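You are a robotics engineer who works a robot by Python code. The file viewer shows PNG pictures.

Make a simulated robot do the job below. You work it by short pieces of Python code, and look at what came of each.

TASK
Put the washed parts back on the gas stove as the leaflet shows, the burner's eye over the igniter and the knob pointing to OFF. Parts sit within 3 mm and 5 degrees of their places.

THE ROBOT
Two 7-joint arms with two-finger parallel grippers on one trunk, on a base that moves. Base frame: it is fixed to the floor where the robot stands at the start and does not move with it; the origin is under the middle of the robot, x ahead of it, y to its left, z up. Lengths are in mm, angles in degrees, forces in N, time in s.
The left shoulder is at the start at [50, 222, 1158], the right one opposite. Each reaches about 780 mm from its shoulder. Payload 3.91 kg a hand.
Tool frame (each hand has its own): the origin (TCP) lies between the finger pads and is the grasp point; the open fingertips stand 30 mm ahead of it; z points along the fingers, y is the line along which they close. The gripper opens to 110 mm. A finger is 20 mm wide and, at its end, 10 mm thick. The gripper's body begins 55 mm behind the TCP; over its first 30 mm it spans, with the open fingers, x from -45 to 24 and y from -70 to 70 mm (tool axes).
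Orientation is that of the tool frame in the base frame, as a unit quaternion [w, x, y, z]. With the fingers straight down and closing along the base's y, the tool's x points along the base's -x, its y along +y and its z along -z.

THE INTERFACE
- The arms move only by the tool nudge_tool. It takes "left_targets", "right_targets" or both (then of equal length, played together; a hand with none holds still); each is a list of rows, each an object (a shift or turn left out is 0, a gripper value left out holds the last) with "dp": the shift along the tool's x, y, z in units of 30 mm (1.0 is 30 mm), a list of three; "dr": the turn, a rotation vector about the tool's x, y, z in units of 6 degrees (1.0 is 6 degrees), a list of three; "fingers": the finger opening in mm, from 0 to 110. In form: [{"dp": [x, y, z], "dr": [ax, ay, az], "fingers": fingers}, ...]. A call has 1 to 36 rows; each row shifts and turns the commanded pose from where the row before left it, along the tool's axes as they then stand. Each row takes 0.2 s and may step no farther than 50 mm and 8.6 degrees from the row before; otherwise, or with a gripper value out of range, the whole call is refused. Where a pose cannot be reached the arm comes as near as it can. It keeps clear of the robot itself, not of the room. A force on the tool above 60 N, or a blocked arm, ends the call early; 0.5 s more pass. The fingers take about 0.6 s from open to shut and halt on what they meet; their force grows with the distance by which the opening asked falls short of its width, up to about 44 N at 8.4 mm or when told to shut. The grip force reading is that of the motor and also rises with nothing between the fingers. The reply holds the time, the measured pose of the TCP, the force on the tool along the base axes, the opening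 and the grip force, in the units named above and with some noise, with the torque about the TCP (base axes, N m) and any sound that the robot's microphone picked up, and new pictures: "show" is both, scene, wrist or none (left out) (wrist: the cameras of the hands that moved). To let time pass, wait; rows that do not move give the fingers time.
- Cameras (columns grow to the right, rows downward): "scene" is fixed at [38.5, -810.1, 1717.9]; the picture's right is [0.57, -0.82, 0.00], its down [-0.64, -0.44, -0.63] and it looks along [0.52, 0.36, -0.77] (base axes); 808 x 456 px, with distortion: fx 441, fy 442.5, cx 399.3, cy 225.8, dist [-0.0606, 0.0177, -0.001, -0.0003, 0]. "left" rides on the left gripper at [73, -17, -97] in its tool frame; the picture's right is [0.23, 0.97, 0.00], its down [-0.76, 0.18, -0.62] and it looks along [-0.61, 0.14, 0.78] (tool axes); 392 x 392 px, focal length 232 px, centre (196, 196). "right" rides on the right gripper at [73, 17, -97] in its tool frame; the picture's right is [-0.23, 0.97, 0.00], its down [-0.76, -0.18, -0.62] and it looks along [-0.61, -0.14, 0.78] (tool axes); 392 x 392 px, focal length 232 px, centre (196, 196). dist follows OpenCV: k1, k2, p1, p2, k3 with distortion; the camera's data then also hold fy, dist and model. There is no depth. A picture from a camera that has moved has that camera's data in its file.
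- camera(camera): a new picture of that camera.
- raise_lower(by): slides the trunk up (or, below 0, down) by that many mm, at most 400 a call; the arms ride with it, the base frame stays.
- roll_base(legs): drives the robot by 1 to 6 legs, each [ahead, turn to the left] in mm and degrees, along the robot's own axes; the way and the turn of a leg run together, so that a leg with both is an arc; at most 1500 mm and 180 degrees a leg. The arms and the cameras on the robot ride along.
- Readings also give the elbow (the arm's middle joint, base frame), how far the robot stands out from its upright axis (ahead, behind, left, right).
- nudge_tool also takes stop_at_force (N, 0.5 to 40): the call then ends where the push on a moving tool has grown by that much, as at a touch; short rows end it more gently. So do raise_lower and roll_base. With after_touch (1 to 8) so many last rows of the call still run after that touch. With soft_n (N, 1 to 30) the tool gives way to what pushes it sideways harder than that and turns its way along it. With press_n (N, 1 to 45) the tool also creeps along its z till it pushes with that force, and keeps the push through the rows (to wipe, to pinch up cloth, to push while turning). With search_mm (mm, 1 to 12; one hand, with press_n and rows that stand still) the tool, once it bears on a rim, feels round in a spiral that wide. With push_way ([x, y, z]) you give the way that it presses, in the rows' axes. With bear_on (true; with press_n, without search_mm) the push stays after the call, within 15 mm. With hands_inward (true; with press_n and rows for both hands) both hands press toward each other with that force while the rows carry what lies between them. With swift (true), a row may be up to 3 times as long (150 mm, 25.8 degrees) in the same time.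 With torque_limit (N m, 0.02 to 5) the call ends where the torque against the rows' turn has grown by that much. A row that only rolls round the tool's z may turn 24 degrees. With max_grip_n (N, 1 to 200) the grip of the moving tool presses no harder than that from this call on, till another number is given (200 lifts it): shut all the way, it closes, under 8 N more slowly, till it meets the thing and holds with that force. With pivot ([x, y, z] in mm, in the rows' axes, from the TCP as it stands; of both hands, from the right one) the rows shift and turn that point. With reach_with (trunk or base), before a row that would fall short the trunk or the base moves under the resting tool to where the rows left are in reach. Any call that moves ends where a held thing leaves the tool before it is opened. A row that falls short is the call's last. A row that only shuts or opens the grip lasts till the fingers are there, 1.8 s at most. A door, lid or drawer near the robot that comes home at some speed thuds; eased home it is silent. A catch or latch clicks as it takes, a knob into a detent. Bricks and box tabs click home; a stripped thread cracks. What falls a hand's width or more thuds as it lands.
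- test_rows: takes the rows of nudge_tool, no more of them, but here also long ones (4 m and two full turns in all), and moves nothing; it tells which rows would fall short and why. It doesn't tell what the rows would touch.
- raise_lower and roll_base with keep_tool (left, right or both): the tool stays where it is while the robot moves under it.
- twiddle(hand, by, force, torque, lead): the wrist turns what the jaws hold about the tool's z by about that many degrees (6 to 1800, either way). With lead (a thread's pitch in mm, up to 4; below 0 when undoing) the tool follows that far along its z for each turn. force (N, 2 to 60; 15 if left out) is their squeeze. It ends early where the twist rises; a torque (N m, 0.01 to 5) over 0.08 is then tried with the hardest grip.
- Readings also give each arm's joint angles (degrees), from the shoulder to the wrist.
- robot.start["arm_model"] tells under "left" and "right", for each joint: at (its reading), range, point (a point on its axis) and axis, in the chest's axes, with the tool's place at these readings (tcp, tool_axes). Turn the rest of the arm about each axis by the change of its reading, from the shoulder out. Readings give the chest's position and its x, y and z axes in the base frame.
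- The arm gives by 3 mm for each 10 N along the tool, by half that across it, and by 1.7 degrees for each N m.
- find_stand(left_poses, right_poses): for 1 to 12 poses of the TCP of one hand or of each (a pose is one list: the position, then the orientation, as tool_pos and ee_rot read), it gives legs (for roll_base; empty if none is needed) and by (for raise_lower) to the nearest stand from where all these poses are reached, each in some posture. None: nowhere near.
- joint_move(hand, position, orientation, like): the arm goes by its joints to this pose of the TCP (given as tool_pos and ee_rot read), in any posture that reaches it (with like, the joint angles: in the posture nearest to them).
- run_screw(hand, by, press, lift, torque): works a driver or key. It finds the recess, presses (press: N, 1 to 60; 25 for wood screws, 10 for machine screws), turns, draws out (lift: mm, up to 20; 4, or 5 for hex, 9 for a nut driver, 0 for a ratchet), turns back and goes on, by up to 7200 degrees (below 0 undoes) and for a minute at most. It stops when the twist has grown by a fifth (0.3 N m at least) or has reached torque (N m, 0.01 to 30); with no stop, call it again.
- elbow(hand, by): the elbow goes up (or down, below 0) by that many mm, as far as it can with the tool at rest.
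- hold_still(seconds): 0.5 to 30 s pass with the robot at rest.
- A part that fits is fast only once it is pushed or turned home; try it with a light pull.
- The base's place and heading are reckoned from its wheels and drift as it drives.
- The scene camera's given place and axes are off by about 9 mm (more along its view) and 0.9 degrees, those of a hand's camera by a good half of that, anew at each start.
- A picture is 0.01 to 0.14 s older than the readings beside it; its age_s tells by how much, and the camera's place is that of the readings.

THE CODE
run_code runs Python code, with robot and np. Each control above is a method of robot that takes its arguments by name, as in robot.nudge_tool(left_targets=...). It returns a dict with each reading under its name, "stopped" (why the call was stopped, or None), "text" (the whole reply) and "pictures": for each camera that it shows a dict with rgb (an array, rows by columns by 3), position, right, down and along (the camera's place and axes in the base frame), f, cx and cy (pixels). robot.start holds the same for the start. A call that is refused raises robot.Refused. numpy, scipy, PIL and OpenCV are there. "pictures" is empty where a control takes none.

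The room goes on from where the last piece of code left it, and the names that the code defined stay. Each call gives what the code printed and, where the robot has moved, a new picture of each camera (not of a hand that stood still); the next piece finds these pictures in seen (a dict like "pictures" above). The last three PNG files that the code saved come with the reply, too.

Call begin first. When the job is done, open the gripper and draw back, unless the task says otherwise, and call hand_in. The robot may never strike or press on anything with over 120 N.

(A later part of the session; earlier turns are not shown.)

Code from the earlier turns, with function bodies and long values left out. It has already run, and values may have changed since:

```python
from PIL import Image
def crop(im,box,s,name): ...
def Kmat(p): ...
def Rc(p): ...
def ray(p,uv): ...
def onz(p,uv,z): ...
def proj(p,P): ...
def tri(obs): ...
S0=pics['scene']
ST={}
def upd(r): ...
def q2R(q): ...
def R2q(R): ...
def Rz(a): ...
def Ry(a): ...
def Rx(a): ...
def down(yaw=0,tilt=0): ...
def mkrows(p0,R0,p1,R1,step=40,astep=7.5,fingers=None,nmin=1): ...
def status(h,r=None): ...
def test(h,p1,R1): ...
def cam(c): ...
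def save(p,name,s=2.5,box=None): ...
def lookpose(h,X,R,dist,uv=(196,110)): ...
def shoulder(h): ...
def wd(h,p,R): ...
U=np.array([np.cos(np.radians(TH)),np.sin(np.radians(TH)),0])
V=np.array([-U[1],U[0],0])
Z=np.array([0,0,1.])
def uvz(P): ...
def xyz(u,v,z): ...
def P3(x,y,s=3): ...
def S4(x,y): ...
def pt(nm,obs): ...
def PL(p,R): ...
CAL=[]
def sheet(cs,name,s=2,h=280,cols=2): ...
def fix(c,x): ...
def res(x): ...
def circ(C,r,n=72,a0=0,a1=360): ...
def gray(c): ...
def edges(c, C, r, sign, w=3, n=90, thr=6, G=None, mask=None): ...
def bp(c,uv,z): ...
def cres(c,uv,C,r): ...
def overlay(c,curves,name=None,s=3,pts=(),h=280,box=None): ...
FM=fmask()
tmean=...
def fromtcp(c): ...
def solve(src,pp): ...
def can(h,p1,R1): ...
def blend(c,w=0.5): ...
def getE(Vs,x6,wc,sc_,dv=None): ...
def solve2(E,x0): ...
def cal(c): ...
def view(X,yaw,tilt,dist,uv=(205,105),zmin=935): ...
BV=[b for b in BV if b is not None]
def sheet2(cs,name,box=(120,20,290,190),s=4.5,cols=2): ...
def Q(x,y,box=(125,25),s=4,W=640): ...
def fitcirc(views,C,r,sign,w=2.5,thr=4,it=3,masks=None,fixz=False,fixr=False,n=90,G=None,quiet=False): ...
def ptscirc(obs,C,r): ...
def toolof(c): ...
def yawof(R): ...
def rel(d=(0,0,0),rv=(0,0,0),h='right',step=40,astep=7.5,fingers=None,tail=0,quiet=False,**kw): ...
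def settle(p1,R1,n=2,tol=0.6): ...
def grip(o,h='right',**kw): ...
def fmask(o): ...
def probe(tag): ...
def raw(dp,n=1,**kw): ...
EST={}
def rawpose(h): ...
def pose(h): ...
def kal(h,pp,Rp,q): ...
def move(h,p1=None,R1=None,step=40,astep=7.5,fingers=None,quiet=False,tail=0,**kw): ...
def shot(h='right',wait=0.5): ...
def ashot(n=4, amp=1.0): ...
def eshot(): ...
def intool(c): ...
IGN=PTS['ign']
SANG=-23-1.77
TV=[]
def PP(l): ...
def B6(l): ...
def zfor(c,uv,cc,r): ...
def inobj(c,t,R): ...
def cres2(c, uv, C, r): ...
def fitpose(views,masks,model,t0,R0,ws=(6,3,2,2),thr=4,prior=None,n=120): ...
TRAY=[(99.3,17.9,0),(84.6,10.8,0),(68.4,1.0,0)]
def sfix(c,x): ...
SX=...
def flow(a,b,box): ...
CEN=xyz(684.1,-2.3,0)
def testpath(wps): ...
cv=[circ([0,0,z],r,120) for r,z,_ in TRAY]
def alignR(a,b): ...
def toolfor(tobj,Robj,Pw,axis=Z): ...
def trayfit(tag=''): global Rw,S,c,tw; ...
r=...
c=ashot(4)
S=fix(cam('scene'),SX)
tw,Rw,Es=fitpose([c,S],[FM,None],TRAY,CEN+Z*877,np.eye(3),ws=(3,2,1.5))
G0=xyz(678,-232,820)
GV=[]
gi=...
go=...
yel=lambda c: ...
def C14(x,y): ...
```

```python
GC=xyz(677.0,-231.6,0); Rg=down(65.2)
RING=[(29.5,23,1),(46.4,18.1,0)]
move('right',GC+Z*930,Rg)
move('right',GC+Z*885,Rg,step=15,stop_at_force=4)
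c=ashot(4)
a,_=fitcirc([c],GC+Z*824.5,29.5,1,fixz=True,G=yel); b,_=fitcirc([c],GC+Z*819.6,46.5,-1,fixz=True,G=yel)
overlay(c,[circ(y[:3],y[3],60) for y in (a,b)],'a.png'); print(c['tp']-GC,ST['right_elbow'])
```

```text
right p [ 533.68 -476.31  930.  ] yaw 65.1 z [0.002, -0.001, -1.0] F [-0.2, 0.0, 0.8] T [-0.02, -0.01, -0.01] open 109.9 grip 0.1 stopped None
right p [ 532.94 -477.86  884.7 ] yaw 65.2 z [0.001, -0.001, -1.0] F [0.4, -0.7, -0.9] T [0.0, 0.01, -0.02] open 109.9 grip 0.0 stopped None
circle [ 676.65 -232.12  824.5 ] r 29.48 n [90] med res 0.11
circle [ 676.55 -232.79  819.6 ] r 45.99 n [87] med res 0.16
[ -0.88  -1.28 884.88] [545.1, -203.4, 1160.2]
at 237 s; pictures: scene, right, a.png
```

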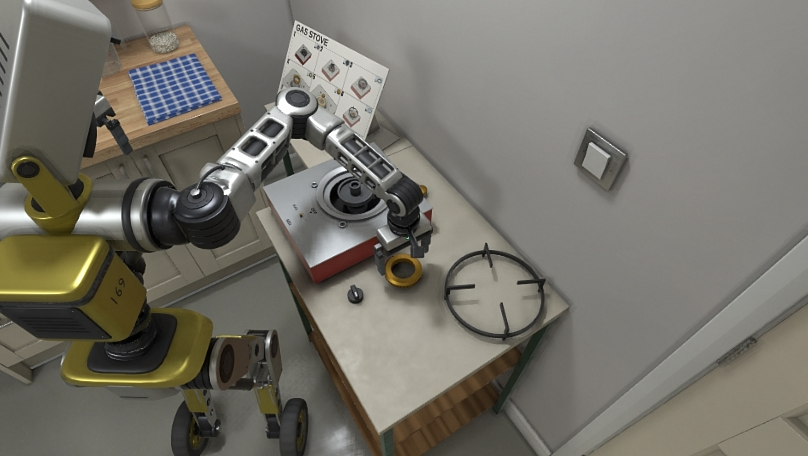

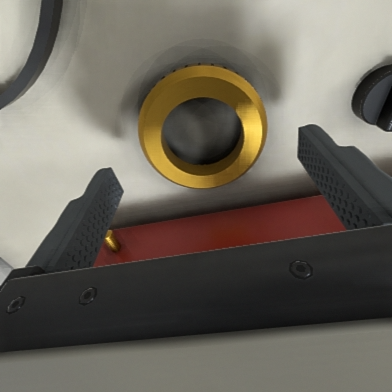

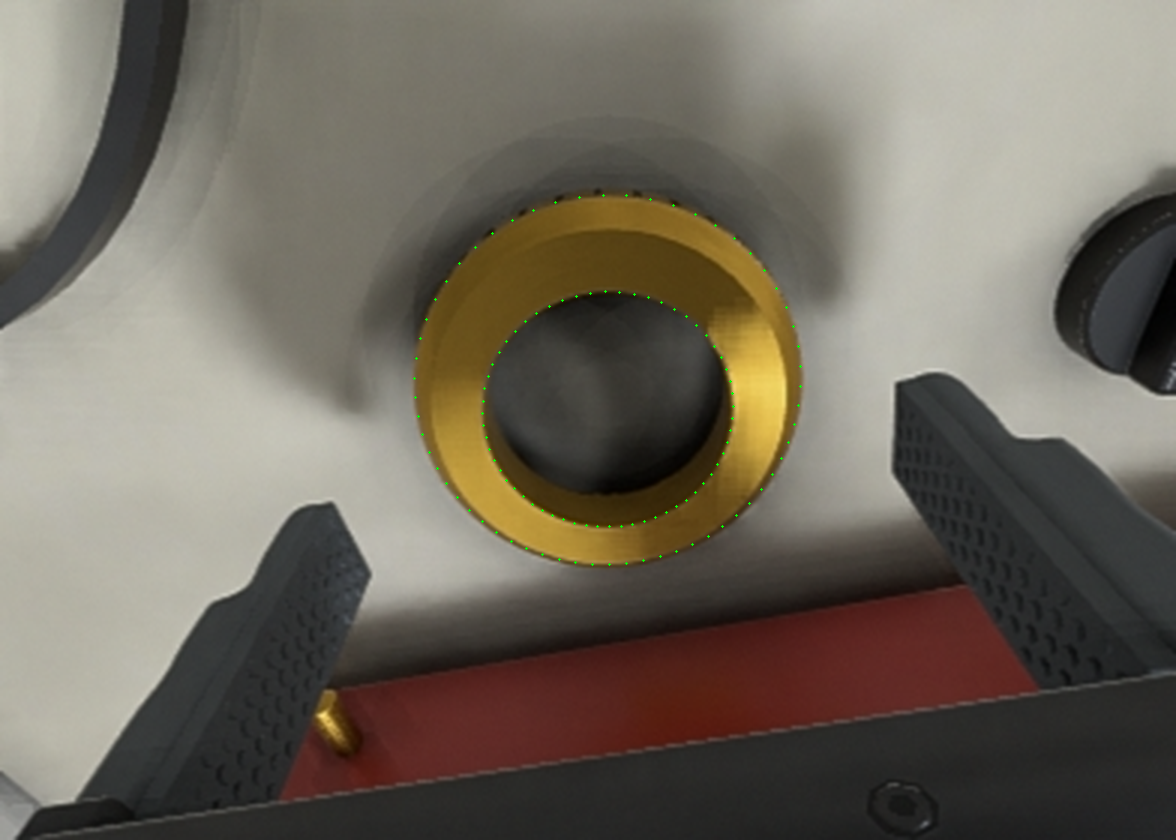

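```python
GC=np.r_[a[:2],0]
move('right',GC+Z*870,Rg)
move('right',GC+Z*840.3,Rg,step=8,stop_at_force=4)
cpre=eshot()
grip(97);grip(70)
cg=eshot()
rel(Z*25,step=6)
r=upd(robot.hold_still(seconds=1));print(r['right_mean force'],r['right_ft_torque'])
cl=eshot(); m=fmask(92)
for cc_ in (cpre,cg,cl):
    d=intool(cc_)
    a,_=fitcirc([d],[0,0,15.8],29.5,1,masks=m,fixz=True,quiet=True,w=4,G=yel); b,_=fitcirc([d],[0,0,20.7],46,-1,masks=m,fixz=True,quiet=True,w=4,G=yel);print(a,b)
sheet2([cg,cl],'a.png',box=(100,50,310,250),s=3.5)
```

```text
right p [ 532.22 -478.07  869.96] yaw 65.2 z [0.0, -0.0, -1.0] F [0.7, -0.8, -0.2] T [-0.01, -0.02, 0.01] open 109.9 grip 0.1 stopped None
right p [ 532.33 -477.93  840.51] yaw 65.2 z [0.0, -0.0, -1.0] F [0.4, 0.3, 0.2] T [0.02, 0.02, 0.01] open 109.9 grip 0.1 stopped None
right p [ 532.33 -477.93  840.51] yaw 65.2 z [0.0, -0.0, -1.0] F [-0.2, -0.2, -0.7] T [0.01, -0.03, 0.0] open 97.2 grip 0.0 stopped None
right p [ 532.33 -477.93  840.51] yaw 65.2 z [0.0, -0.0, -1.0] F [-0.3, -0.5, -0.6] T [0.1, 0.07, -0.02] open 93.4 grip 43.8 stopped None
right p [ 532.28 -477.92  865.53] yaw 65.2 z [-0.001, 0.001, -1.0] F [-0.9, 1.2, -2.7] T [0.03, -0.01, 0.0] open 93.4 grip 44.1 stopped None
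[-0.29, -0.02, -1.91] [0.02, -0.02, -0.01]
[ 1.63 -0.58 15.8  29.31] [ 1.88 -0.61 20.7  45.94]
[ 1.54 -0.09 15.8  29.28] [ 1.84 -0.12 20.7  45.89]
[ 1.6  -0.   15.8  29.37] [ 1.64 -0.06 20.7  45.98]
at 245 s; pictures: scene, right, a.png
```

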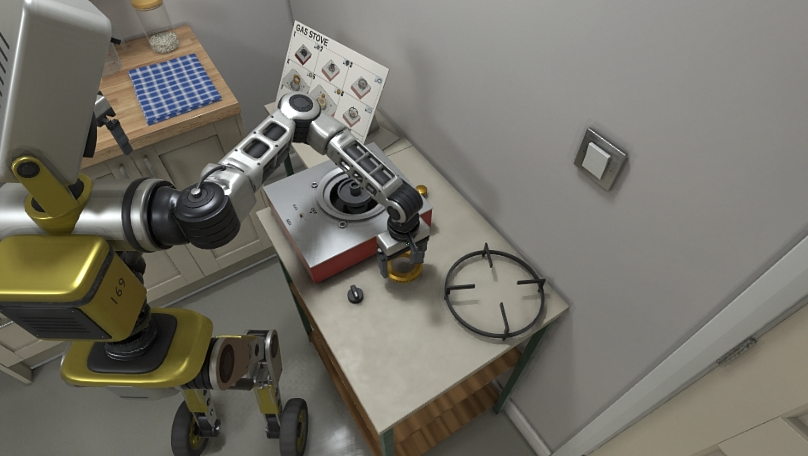

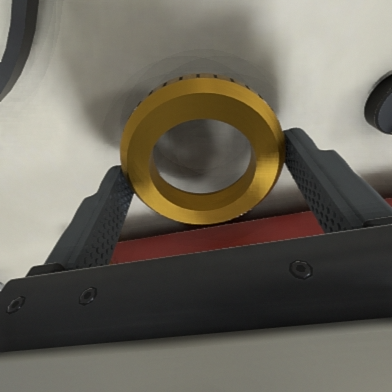

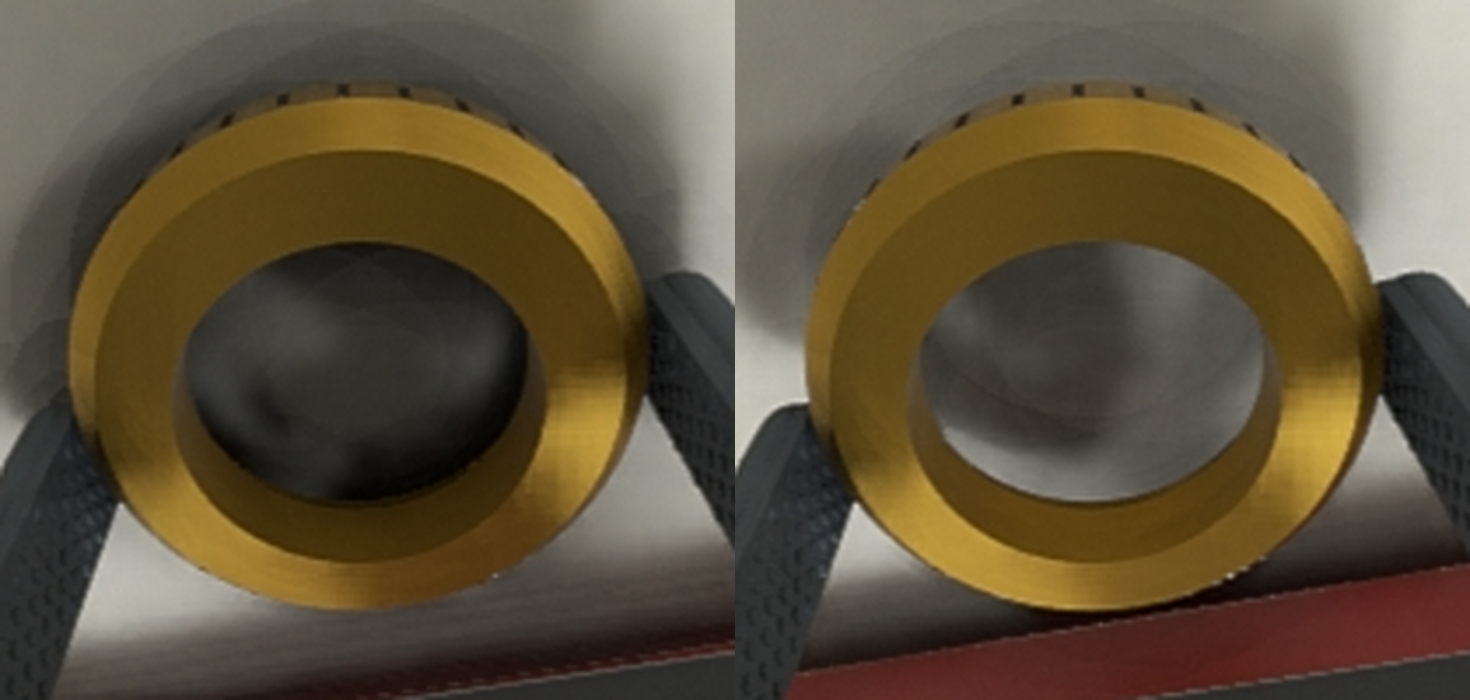

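```python
p,R=pose('right');move('right',[p[0],p[1],990],R,step=25)
Rp=down(SANG+180); off=np.array([1.2,0,0])
BCEN=xyz(684.2,-1.8,0)
tgt=BCEN-Rp@off
testpath([(tgt+Z*990,Rp),(tgt+Z*920,Rp)])
move('right',tgt+Z*990,Rp,step=25,astep=6)
move('right',tgt+Z*965,Rp,step=10,stop_at_force=3)
c=ashot(6)
b,_=fitcirc([c],BCEN+Z*913.3,9.6,1,masks=m,fixz=True)
d=intool(c);a,_=fitcirc([d],[0,0,16.4],29.5,1,masks=m,fixz=True,quiet=True,w=4,G=yel);print(a, uvz(c['tp']+c['tR']@a[:3]))
overlay(c,[circ(b[:3],b[3],30),circ(BCEN+Z*893.7,41.3),circ(BCEN+Z*893.7,45.7),circ(IGN,2,8)],'a.png')
```

```text
right p [ 532.07 -478.25  990.62] yaw 65.2 z [-0.003, 0.004, -1.0] F [-0.1, 0.7, -2.8] T [0.04, -0.03, -0.01] open 93.4 grip 44.1 stopped None
13 every row is in reach
right p [ 629.04 -268.59  991.14] yaw 155.2 z [-0.0, -0.002, -1.0] F [-0.1, -0.1, -1.6] T [0.05, -0.03, 0.03] open 93.4 grip 43.8 stopped None
right p [ 627.61 -268.65  964.85] yaw 155.4 z [-0.0, -0.001, -1.0] F [0.3, -0.2, -2.5] T [-0.03, -0.01, 0.0] open 93.4 grip 44.1 stopped None
circle [683.78  -0.92 913.3 ] r 9.50 n [70] med res 0.24
[ 1.18 -0.16 16.4  29.41] [682.84  -1.55 947.49]
at 255 s; pictures: scene, right, a.png
```

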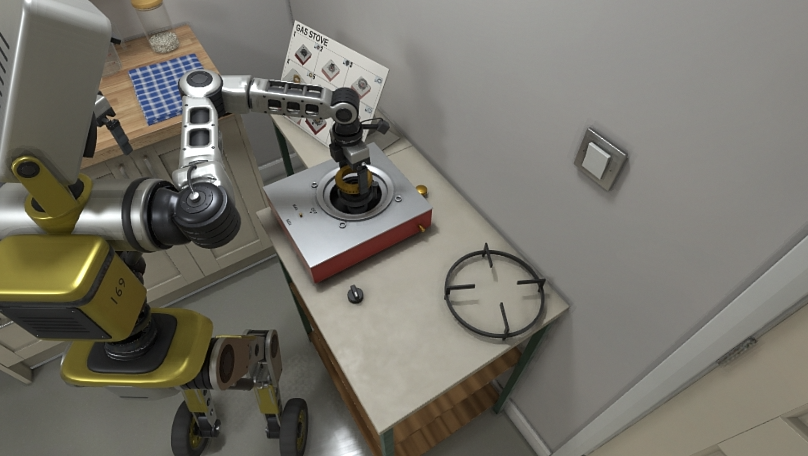

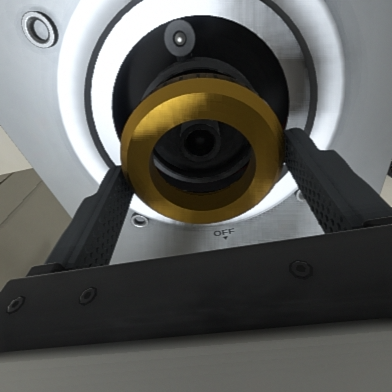

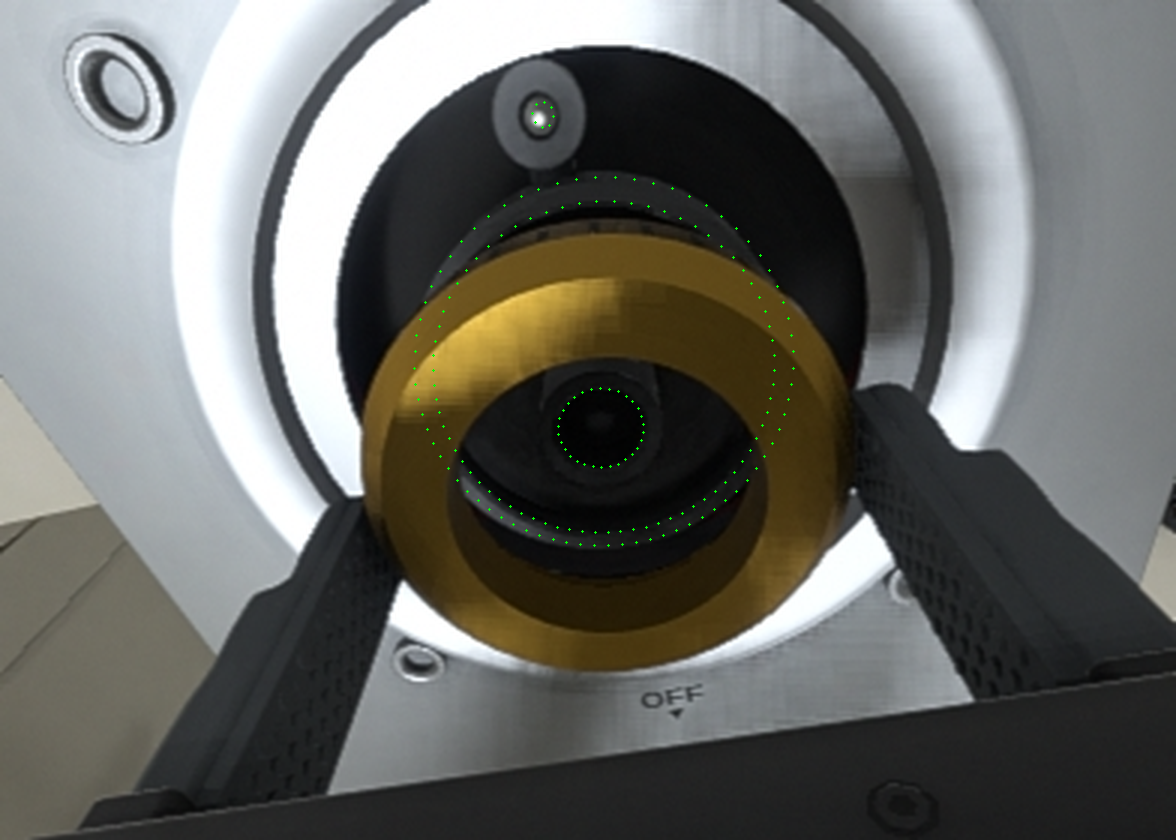

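```python
BCEN=xyz(683.7,-1.1,0); off=np.array([1.2,-0.15,0]); tgt=BCEN-Rp@off
move('right',tgt+Z*960,Rp)
move('right',tgt+Z*938,Rp,step=6,stop_at_force=3)
c=ashot(4)
b,_=fitcirc([c],BCEN+Z*913.3,9.6,1,masks=m,fixz=True,thr=2);print(uvz(c['tp']+c['tR']@a[:3]))
e_,_=fitcirc([c],BCEN+Rz(SANG)@[57.4,0,885],9.6,-1,masks=m,fixz=True,n=40);print(uvz(e_[:3]-Rz(SANG)@[57.4,0,0]))
overlay(c,[circ(b[:3],b[3],30),circ(BCEN+Z*893.7,41.3),circ(BCEN+Z*893.7,45.7),circ(IGN,2,8)],'a.png')
```

```text
right p [ 627.7  -267.85  959.99] yaw 155.2 z [-0.0, -0.0, -1.0] F [-0.1, 0.3, -2.2] T [0.03, 0.01, 0.0] open 93.4 grip 44.2 stopped None
right p [ 627.81 -267.79  937.87] yaw 155.2 z [0.0, 0.0, -1.0] F [-0.2, 0.0, -2.2] T [0.0, -0.01, -0.01] open 93.4 grip 43.8 stopped None
circle [684.39  -1.31 913.3 ] r 9.39 n [86] med res 0.10
[683.54  -0.72 920.32]
circle [741.37  -2.87 885.  ] r 9.39 n [40] med res 0.10
[684.   -1.1 885. ]
at 259 s; pictures: scene, right, a.png
```

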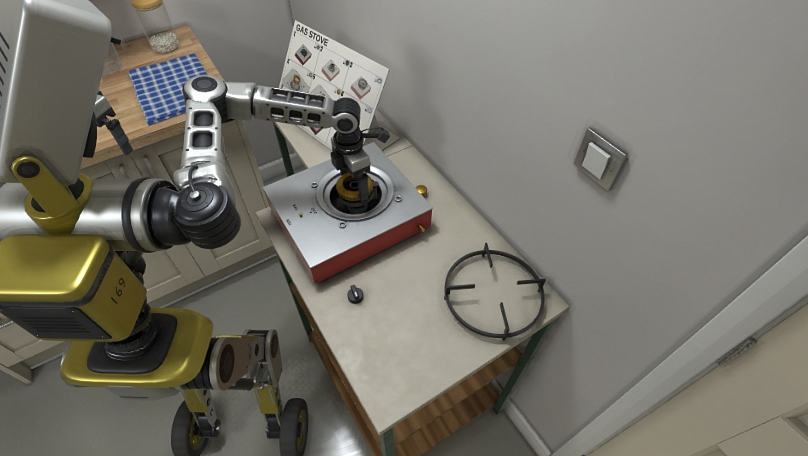

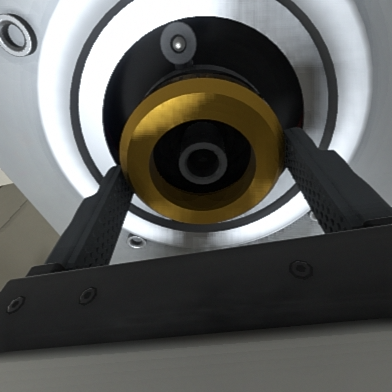

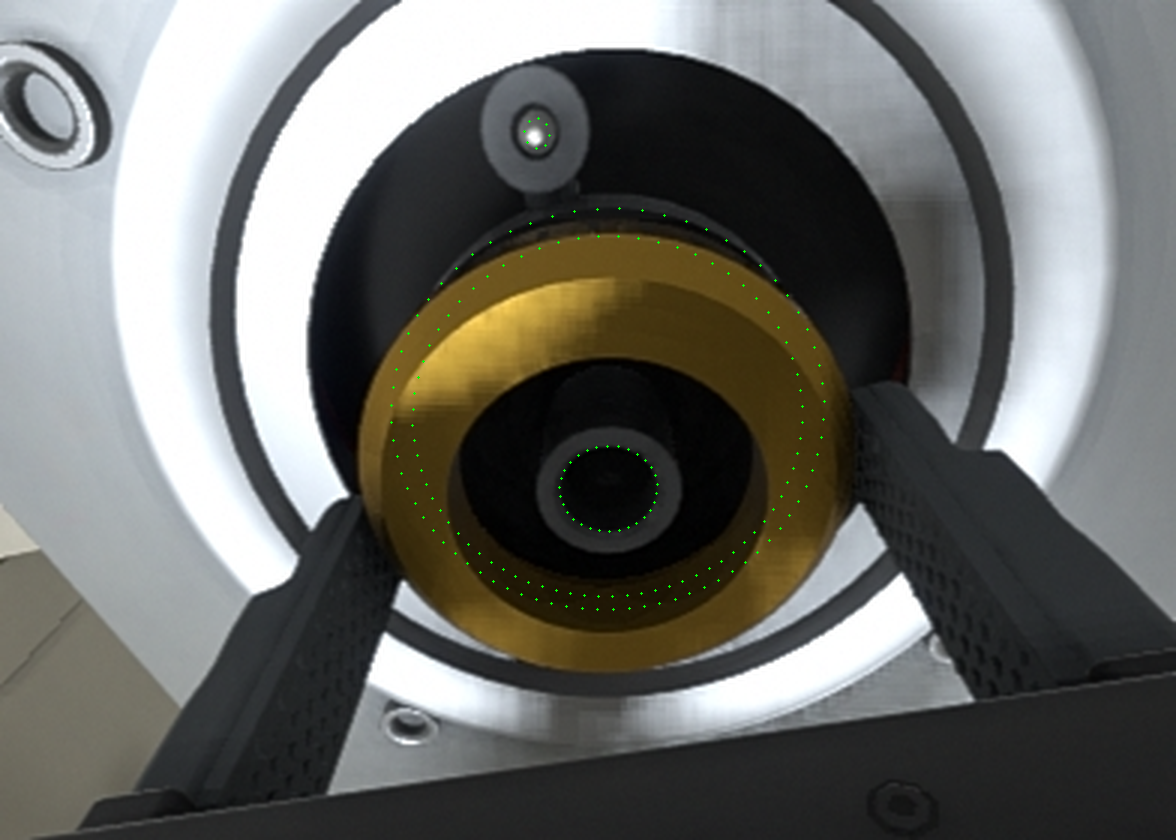

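```python
rel(U*0.5-V*0.5)
p,R=pose('right')
r=move('right',[p[0],p[1],919],R,step=1.2,stop_at_force=4)
def pressdown(n=4,d=0.7,fmax=3):
    for i in range(n):
        r=upd(robot.hold_still(seconds=0.6)); print(r['right_tool_pos'],r['right_mean force'],r['right_ft_torque'])
        if r['right_mean force'][2]>fmax: break
        raw([0,0,-d])
pressdown()
c=cal(shot());save(c,'a.png',3,(0,0,392,280))
d=intool(c);a2,_=fitcirc([d],[0,0,16.4],29.5,1,masks=m,fixz=True,quiet=True,w=4,G=yel);print(a,a2)
```

```text
right p [ 628.16 -268.14  936.7 ] yaw 155.1 z [0.001, -0.0, -1.0] F [0.1, 0.4, -2.2] T [-0.02, 0.01, -0.04] open 93.4 grip 44.6 stopped None
right p [ 628.1 -269.1  926.6] yaw 155.0 z [0.0, -0.0, -1.0] F [0.1, 0.5, -1.6] T [-0.04, 0.02, -0.01] open 93.4 grip 43.6 stopped stopped in row 11 (right hand): the force on the tool changed by as much as was asked; the commanded pose now lies on the row's line, as far along as the tool got
[628.2, -269.1, 926.7] [0.03, -0.27, -2.26] [-0.01, 0.01, -0.01]
[628.2, -269.1, 926.5] [-0.31, -0.27, -0.77] [-0.04, 0.06, 0.01]
[628.1, -269.1, 926.4] [0.0, 0.61, 2.68] [-0.03, 0.1, 0.0]
[628.1, -269.1, 926.4] [0.15, 0.33, 2.35] [-0.04, 0.08, 0.03]
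[ 1.18 -0.16 16.4  29.41] [ 1.15 -0.16 16.4  29.37]
at 267 s; pictures: scene, right, a.png
```

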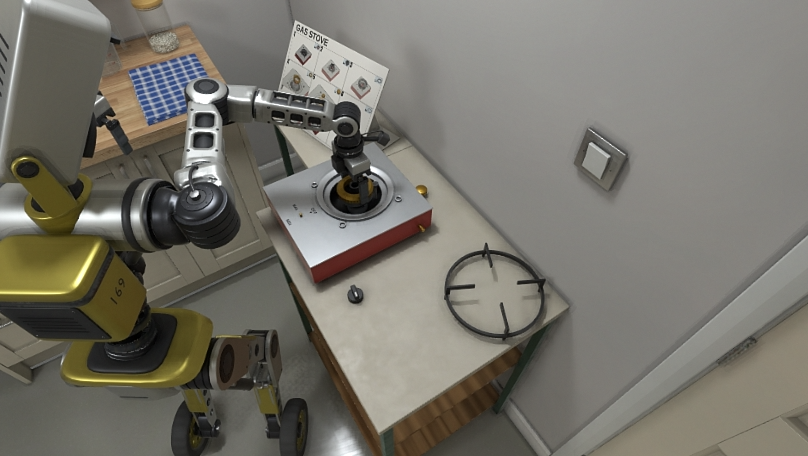

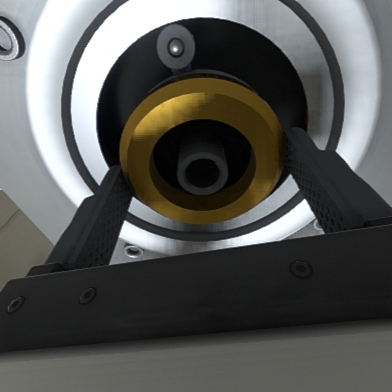

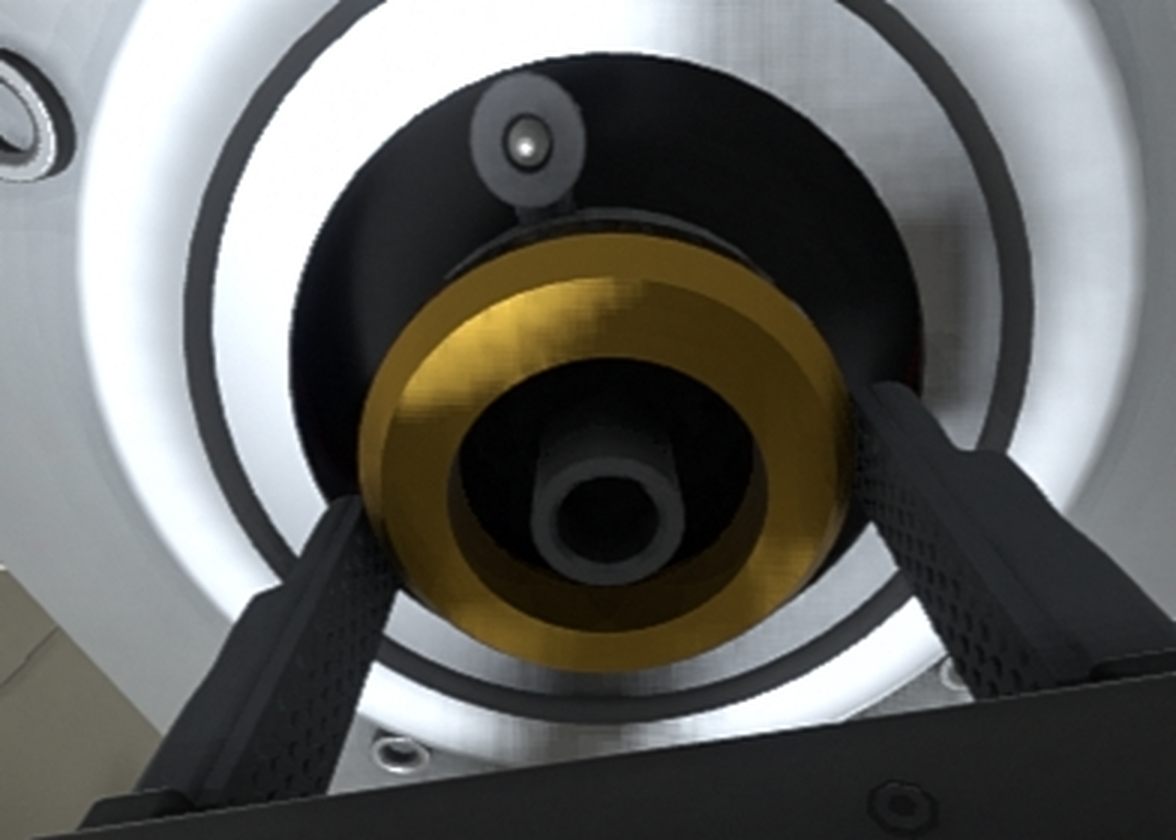

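```python
raw([0,0,0.9]); grip(108)
EST.pop('right',None)
rel(Z*35,step=8); rel(Z*60,fingers=110)
c=ashot(4)
a,_=fitcirc([c],BCEN+Z*910,29.5,1,fixz=True,G=yel); b,_=fitcirc([c],BCEN+Z*905,46,-1,fixz=True,G=yel)
save(c,'a.png',3,(0,0,392,280))
pt('cap',[(BV[3],P3(411,604)),(cal(CAL[2]),P3(143,175)),(fix(S0,SX),S4(567,240))])
K0=xyz(868,-20,822)
for yaw,tilt in ((67,0),(157,0),(100,-15),(30,0)):
    R=down(yaw,tilt); p=lookpose('right',K0,R,240,(205,105)); print(uvz(p),wd('right',p,R),uvz(p+R@tmean))
```

```text
right p [ 627.9 -269.1  926.6] yaw 155.0 z [-0.0, -0.002, -1.0] F [0.2, 0.6, -0.1] T [0.0, -0.01, 0.0] open 108.4 grip 0.1 stopped None
right p [ 628.79 -269.69  960.93] yaw 155.0 z [-0.0, -0.002, -1.0] F [0.5, -0.3, -0.3] T [-0.01, 0.02, -0.04] open 108.4 grip 0.0 stopped None
right p [ 628.14 -269.1  1021.17] yaw 155.0 z [-0.0, -0.002, -1.0] F [0.2, 0.1, -0.2] T [0.01, -0.03, 0.02] open 108.4 grip 0.0 stopped None
circle [681.67  -1.09 910.  ] r 29.59 n [90] med res 0.06
circle [681.7   -1.12 905.  ] r 47.16 n [83] med res 0.13
cap [ 786.92 -376.2   817.  ] [871.35 -38.82 817.  ] [1.0, 0.7, 0.3]
[872.04 -20.14 958.16] 551.7689970751279 [ 854.73  -93.08 1056.21]
[868.14 -15.96 958.16] 548.9274274527108 [ 941.08  -33.27 1056.21]
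[890.65 -47.47 953.48] 586.0595605871074 [ 928.33 -137.27 1029.31]
[871.14 -22.54 958.16] 550.36230173162 [ 813.42  -70.38 1056.21]
at 273 s; pictures: scene, right, a.png
```

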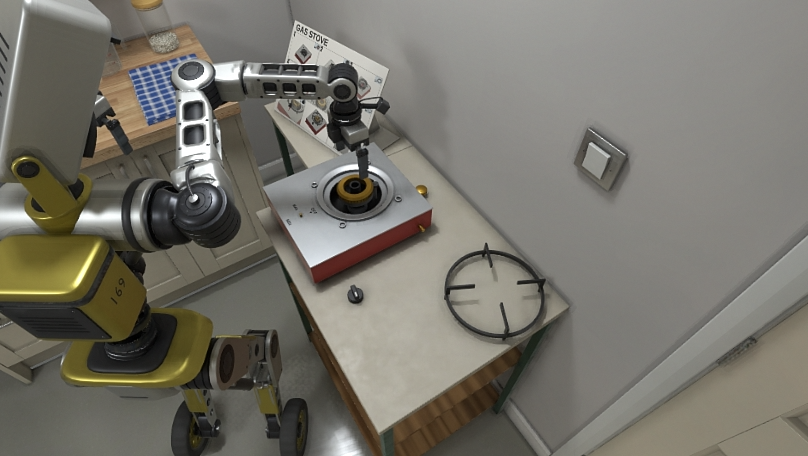

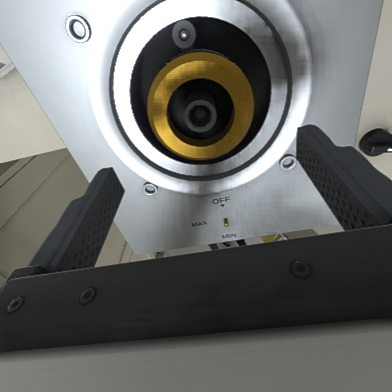

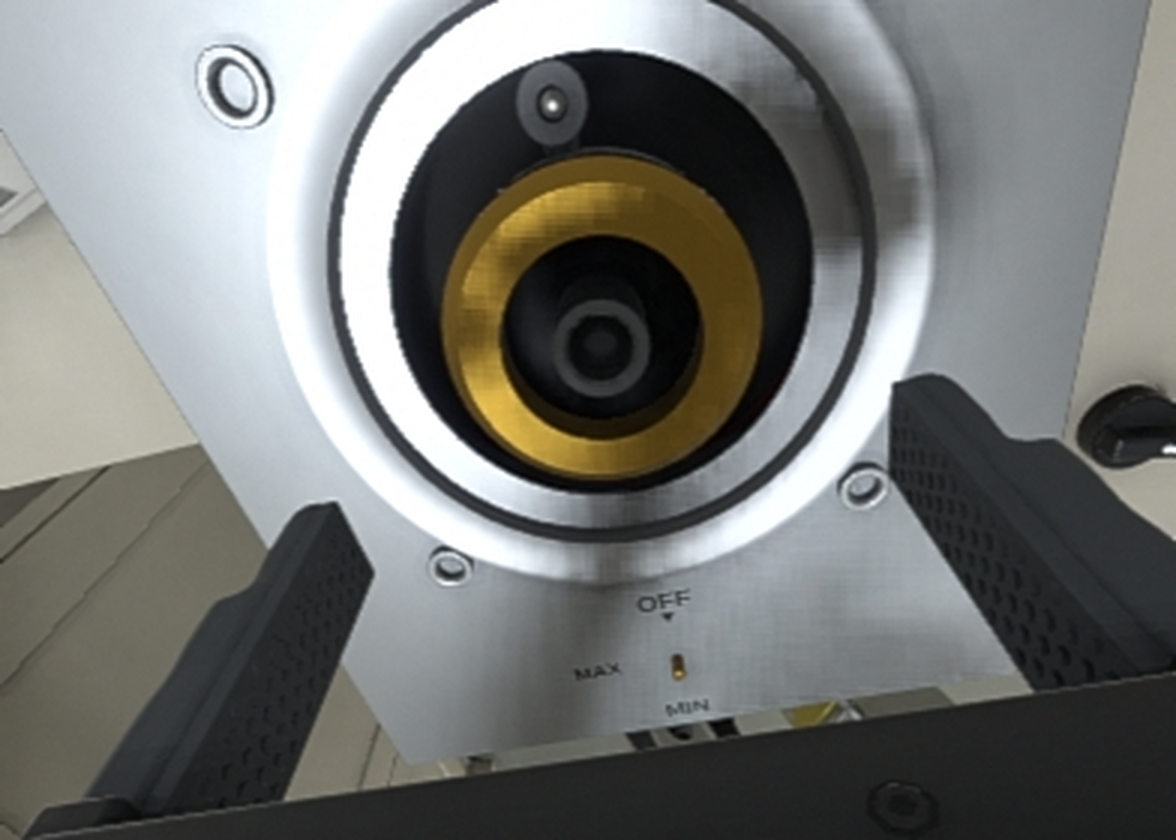

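```python
b,_=fitcirc([c],BCEN+Z*914,13.5,-1,fixz=True,thr=2);b,_=fitcirc([c],BCEN+Z*914,9.6,1,fixz=True,thr=2)
CK=[c]
for a_ in ((BCEN+Z*900,67,-30,230),(BCEN+Z*900,67,-55,230)):
    v_=view(*a_,zmin=905)
    if v_ is not None: CK.append(v_); print(ST['right_joint angles'],ST['right_elbow'])
sheet2(CK[1:],'a.png',box=(125,45,285,165),s=7,cols=1)
```

```text
circle [682.08  -0.99 914.  ] r 14.02 n [90] med res 0.07
circle [682.62  -0.78 914.  ] r 9.61 n [89] med res 0.12
right p [ 610.71 -326.62 1011.71] yaw 67.2 z [0.194, 0.461, -0.866] F [0.1, -0.4, 0.2] T [0.01, 0.02, 0.02] open 108.4 grip 0.1 stopped None
[109.7, 3.9, 99.2, 113.5, 91.2, 98.8, 31.0] [508.5, -146.1, 1258.6]
right p [ 592.55 -363.08  974.28] yaw 66.9 z [0.324, 0.756, -0.569] F [0.2, 0.0, 0.1] T [0.0, -0.02, 0.01] open 108.4 grip 0.0 stopped None
[122.0, 32.6, 113.1, 107.5, 86.4, 98.7, 14.3] [521.8, -300.2, 1280.5]
at 278 s; pictures: scene, right, a.png
```

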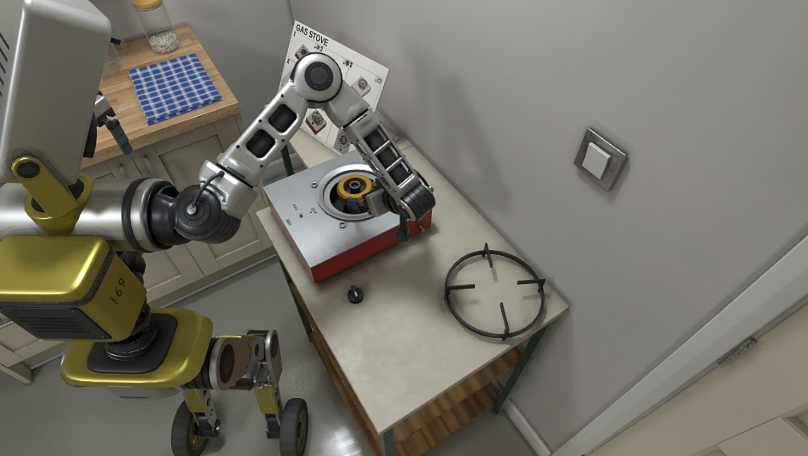

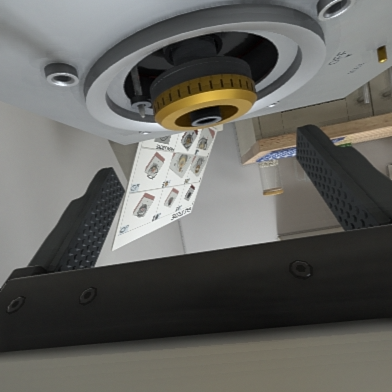

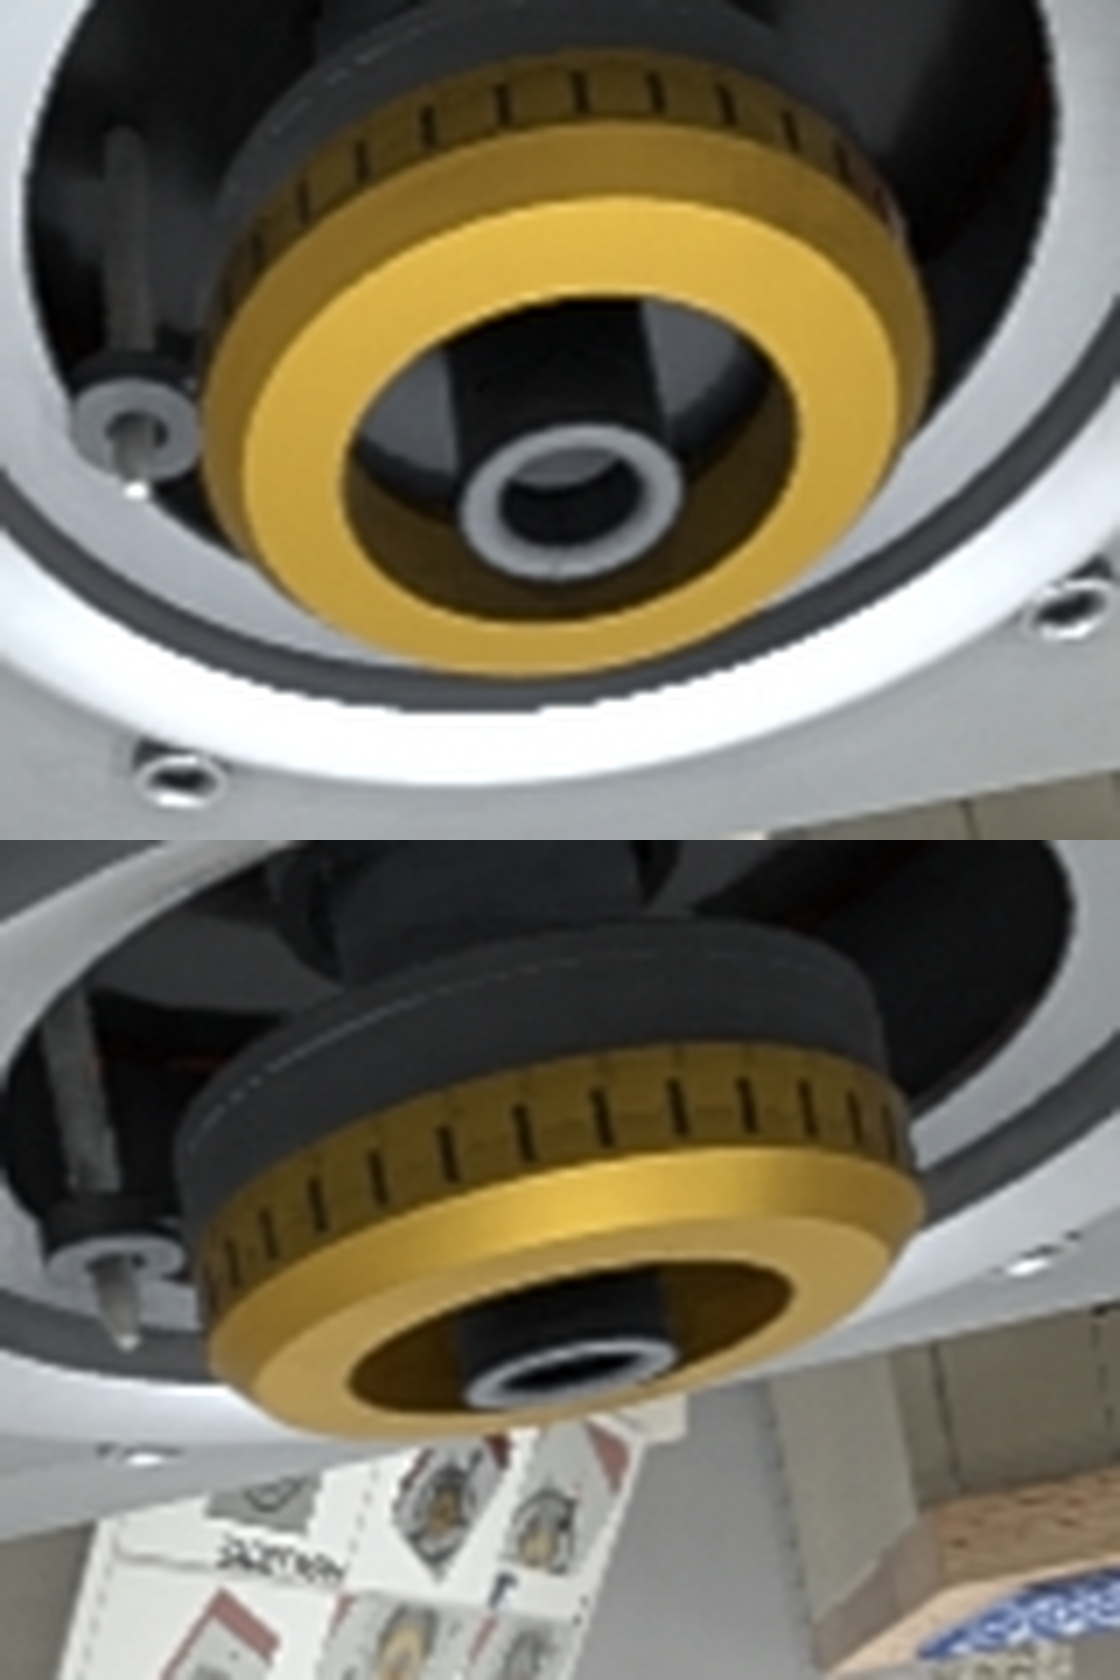

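```python
move('right',xyz(700,-120,1020),down(60,-15))
K0=xyz(871,-38,815)
KV=[]
for a_ in ((K0,65,-25,250,(205,120)),(K0,50,0,250,(205,120)),(K0,5,0,240,(205,105))):
    R=down(a_[1],a_[2]);p=lookpose('right',K0,R,a_[3],a_[4]);print(uvz(p),wd('right',p,R),max(uvz(p+R@[x_,y_,-70])[0] for x_ in(-45,24) for y_ in(-75,75)))
```

```text
right p [ 598.15 -384.8  1019.49] yaw 60.1 z [0.128, 0.223, -0.966] F [-0.4, 0.4, -0.1] T [-0.05, 0.03, 0.0] open 108.4 grip 0.1 stopped None
[ 869.19 -112.4   936.08] 536.5633519742328 944.5333142482472
[866.99 -53.79 956.18] 540.2633840404644 951.8728939150656
[872.77 -41.63 951.16] 548.2215492228223 947.714445929272
at 280 s; pictures: scene, right
```

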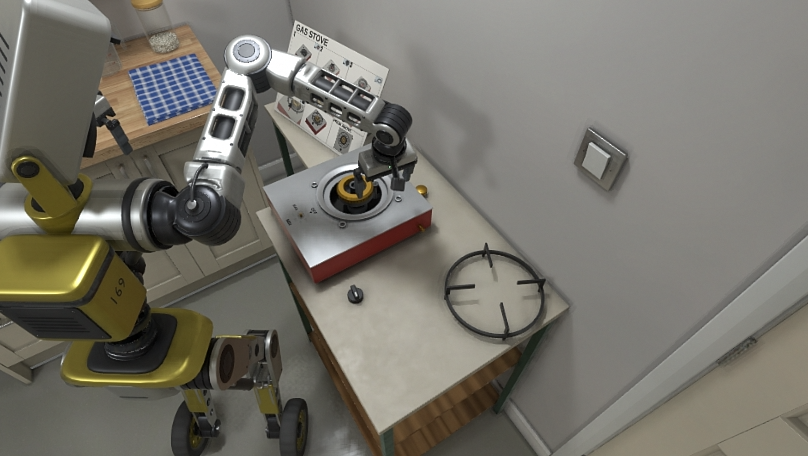

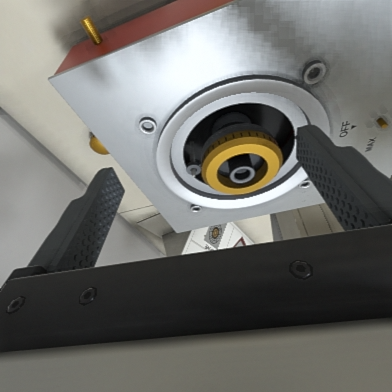

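```python
for p,R in ((xyz(848,-175,925),down(58,-42)),(xyz(848,-90,950),down(58,-10)),(xyz(860,-40,950),down(0,0))):
    if can('right',p,R):
        move('right',p,R,fingers=70,step=30); KV.append(ashot(2)); print(ST['right_joint angles'],ST['right_elbow'])
def zoom(cs,X,name,half=28,s=11,curves=None):
    ims=[]
    for c in cs:
        q=np.round(proj(c,X)[0]).astype(int); box=(q[0]-half,q[1]-half,q[0]+half,q[1]+half); c['box']=box
        ims.append(overlay(c,curves or [],s=s,box=box))
    while len(ims)%2: ims.append(ims[0]*0)
    Image.fromarray(np.vstack([np.hstack(ims[i:i+2]) for i in range(0,len(ims),2)])).save(name)
zoom(KV,K0,'a.png')
```

```text
right p [ 708.3 -493.6  924.6] yaw 58.0 z [0.352, 0.57, -0.742] F [-0.7, 0.0, 0.0] T [0.0, 0.01, 0.01] open 70.2 grip 0.2 stopped None
[105.8, 50.3, 119.0, 61.1, 90.9, 88.8, 45.8] [526.6, -371.9, 1198.7]
right p [ 747.44 -414.71  948.84] yaw 57.8 z [0.092, 0.147, -0.985] F [-0.1, 1.1, -0.4] T [0.04, 0.01, -0.02] open 70.2 grip 0.0 stopped None
[101.4, 22.6, 106.8, 67.3, 81.2, 78.9, 67.0] [545.2, -231.4, 1204.7]
right p [ 776.71 -372.49  950.  ] yaw 0.3 z [0.0, -0.002, -1.0] F [-0.1, 0.3, 0.9] T [0.01, 0.0, 0.01] open 70.2 grip 0.1 stopped None
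[94.6, 17.8, 101.4, 55.8, 78.8, 81.9, 140.1] [543.7, -204.2, 1179.3]
at 289 s; pictures: scene, right, a.png
```

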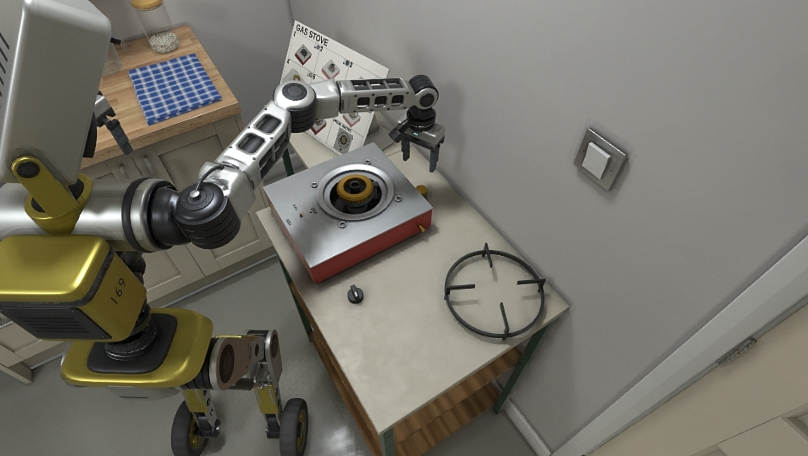

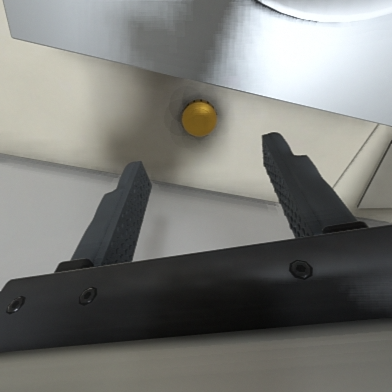

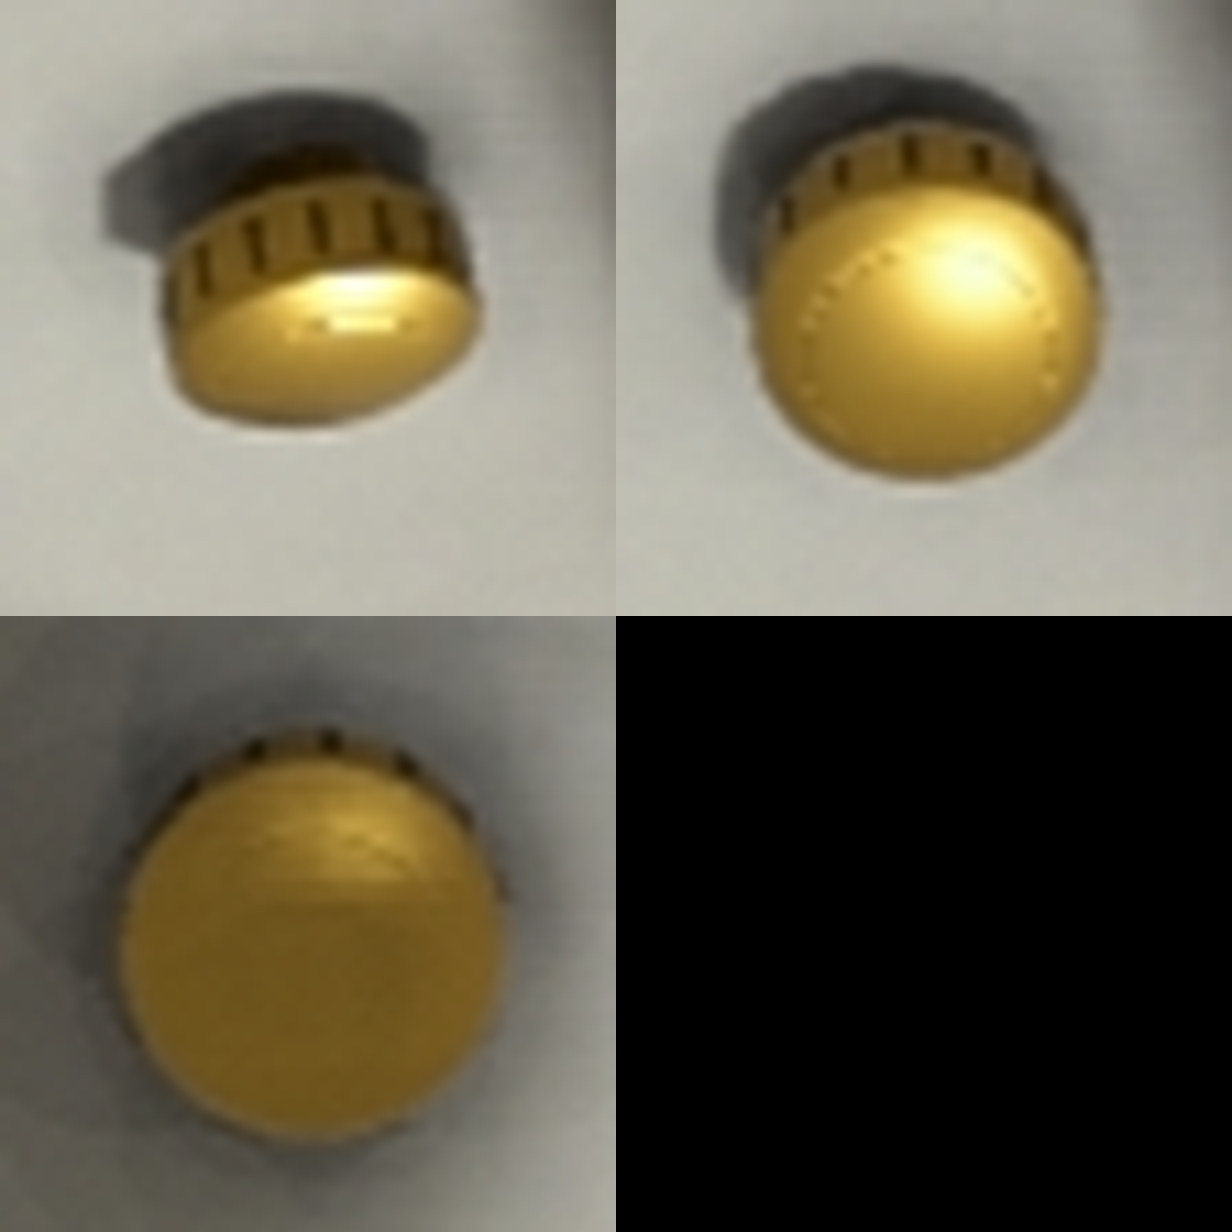

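```python
def ZP(c,l,s=11,W=616): return [((x%W+.5)/s-.5+c['box'][0],(y%W+.5)/s-.5+c['box'][1]) for x,y in l]
k=ptscirc([(KV[0],ZP(KV[0],[(168,370),(481,310),(330,268),(230,303),(420,268)])),(KV[1],ZP(KV[1],[(753,345),(1105,325),(930,187),(925,479)])),(KV[2],ZP(KV[2],[(119,950),(506,940),(315,760),(312,1141)]))],K0+Z*5,17)
print('wall bottom',zfor(KV[0],ZP(KV[0],[(330,175)]),k[:2],k[3]),zfor(KV[1],ZP(KV[1],[(925,124)]),k[:2],k[3]),'peg bottom',zfor(KV[0],ZP(KV[0],[(310,145)]),k[:2],8.7))
k2,_=fitcirc(KV[1:],k[:3],k[3],-1,masks=fmask(70),fixz=True,G=yel)
zoom(KV,K0,'a.png',curves=[circ(k[:3],k[3],40),circ([k[0],k[1],801.5],8.7,24),circ([k[0],k[1],810],k[3],40)])
KC=np.r_[k[:2],0]
for ya in (-5,-15):
    testpath([(KC+Z*930,down(ya)),(KC+Z*838,down(ya))])
```

```text
manual [871.23 -37.81 819.68] 16.945948555077354 1.1920020524460113
wall bottom [809.3] [809.0] peg bottom [800.7]
circle [871.77 -37.94 819.68] r 16.84 n [88, 90] med res 0.21
3 every row is in reach
4 every row is in reach
at 289 s; pictures: scene, a.png
```

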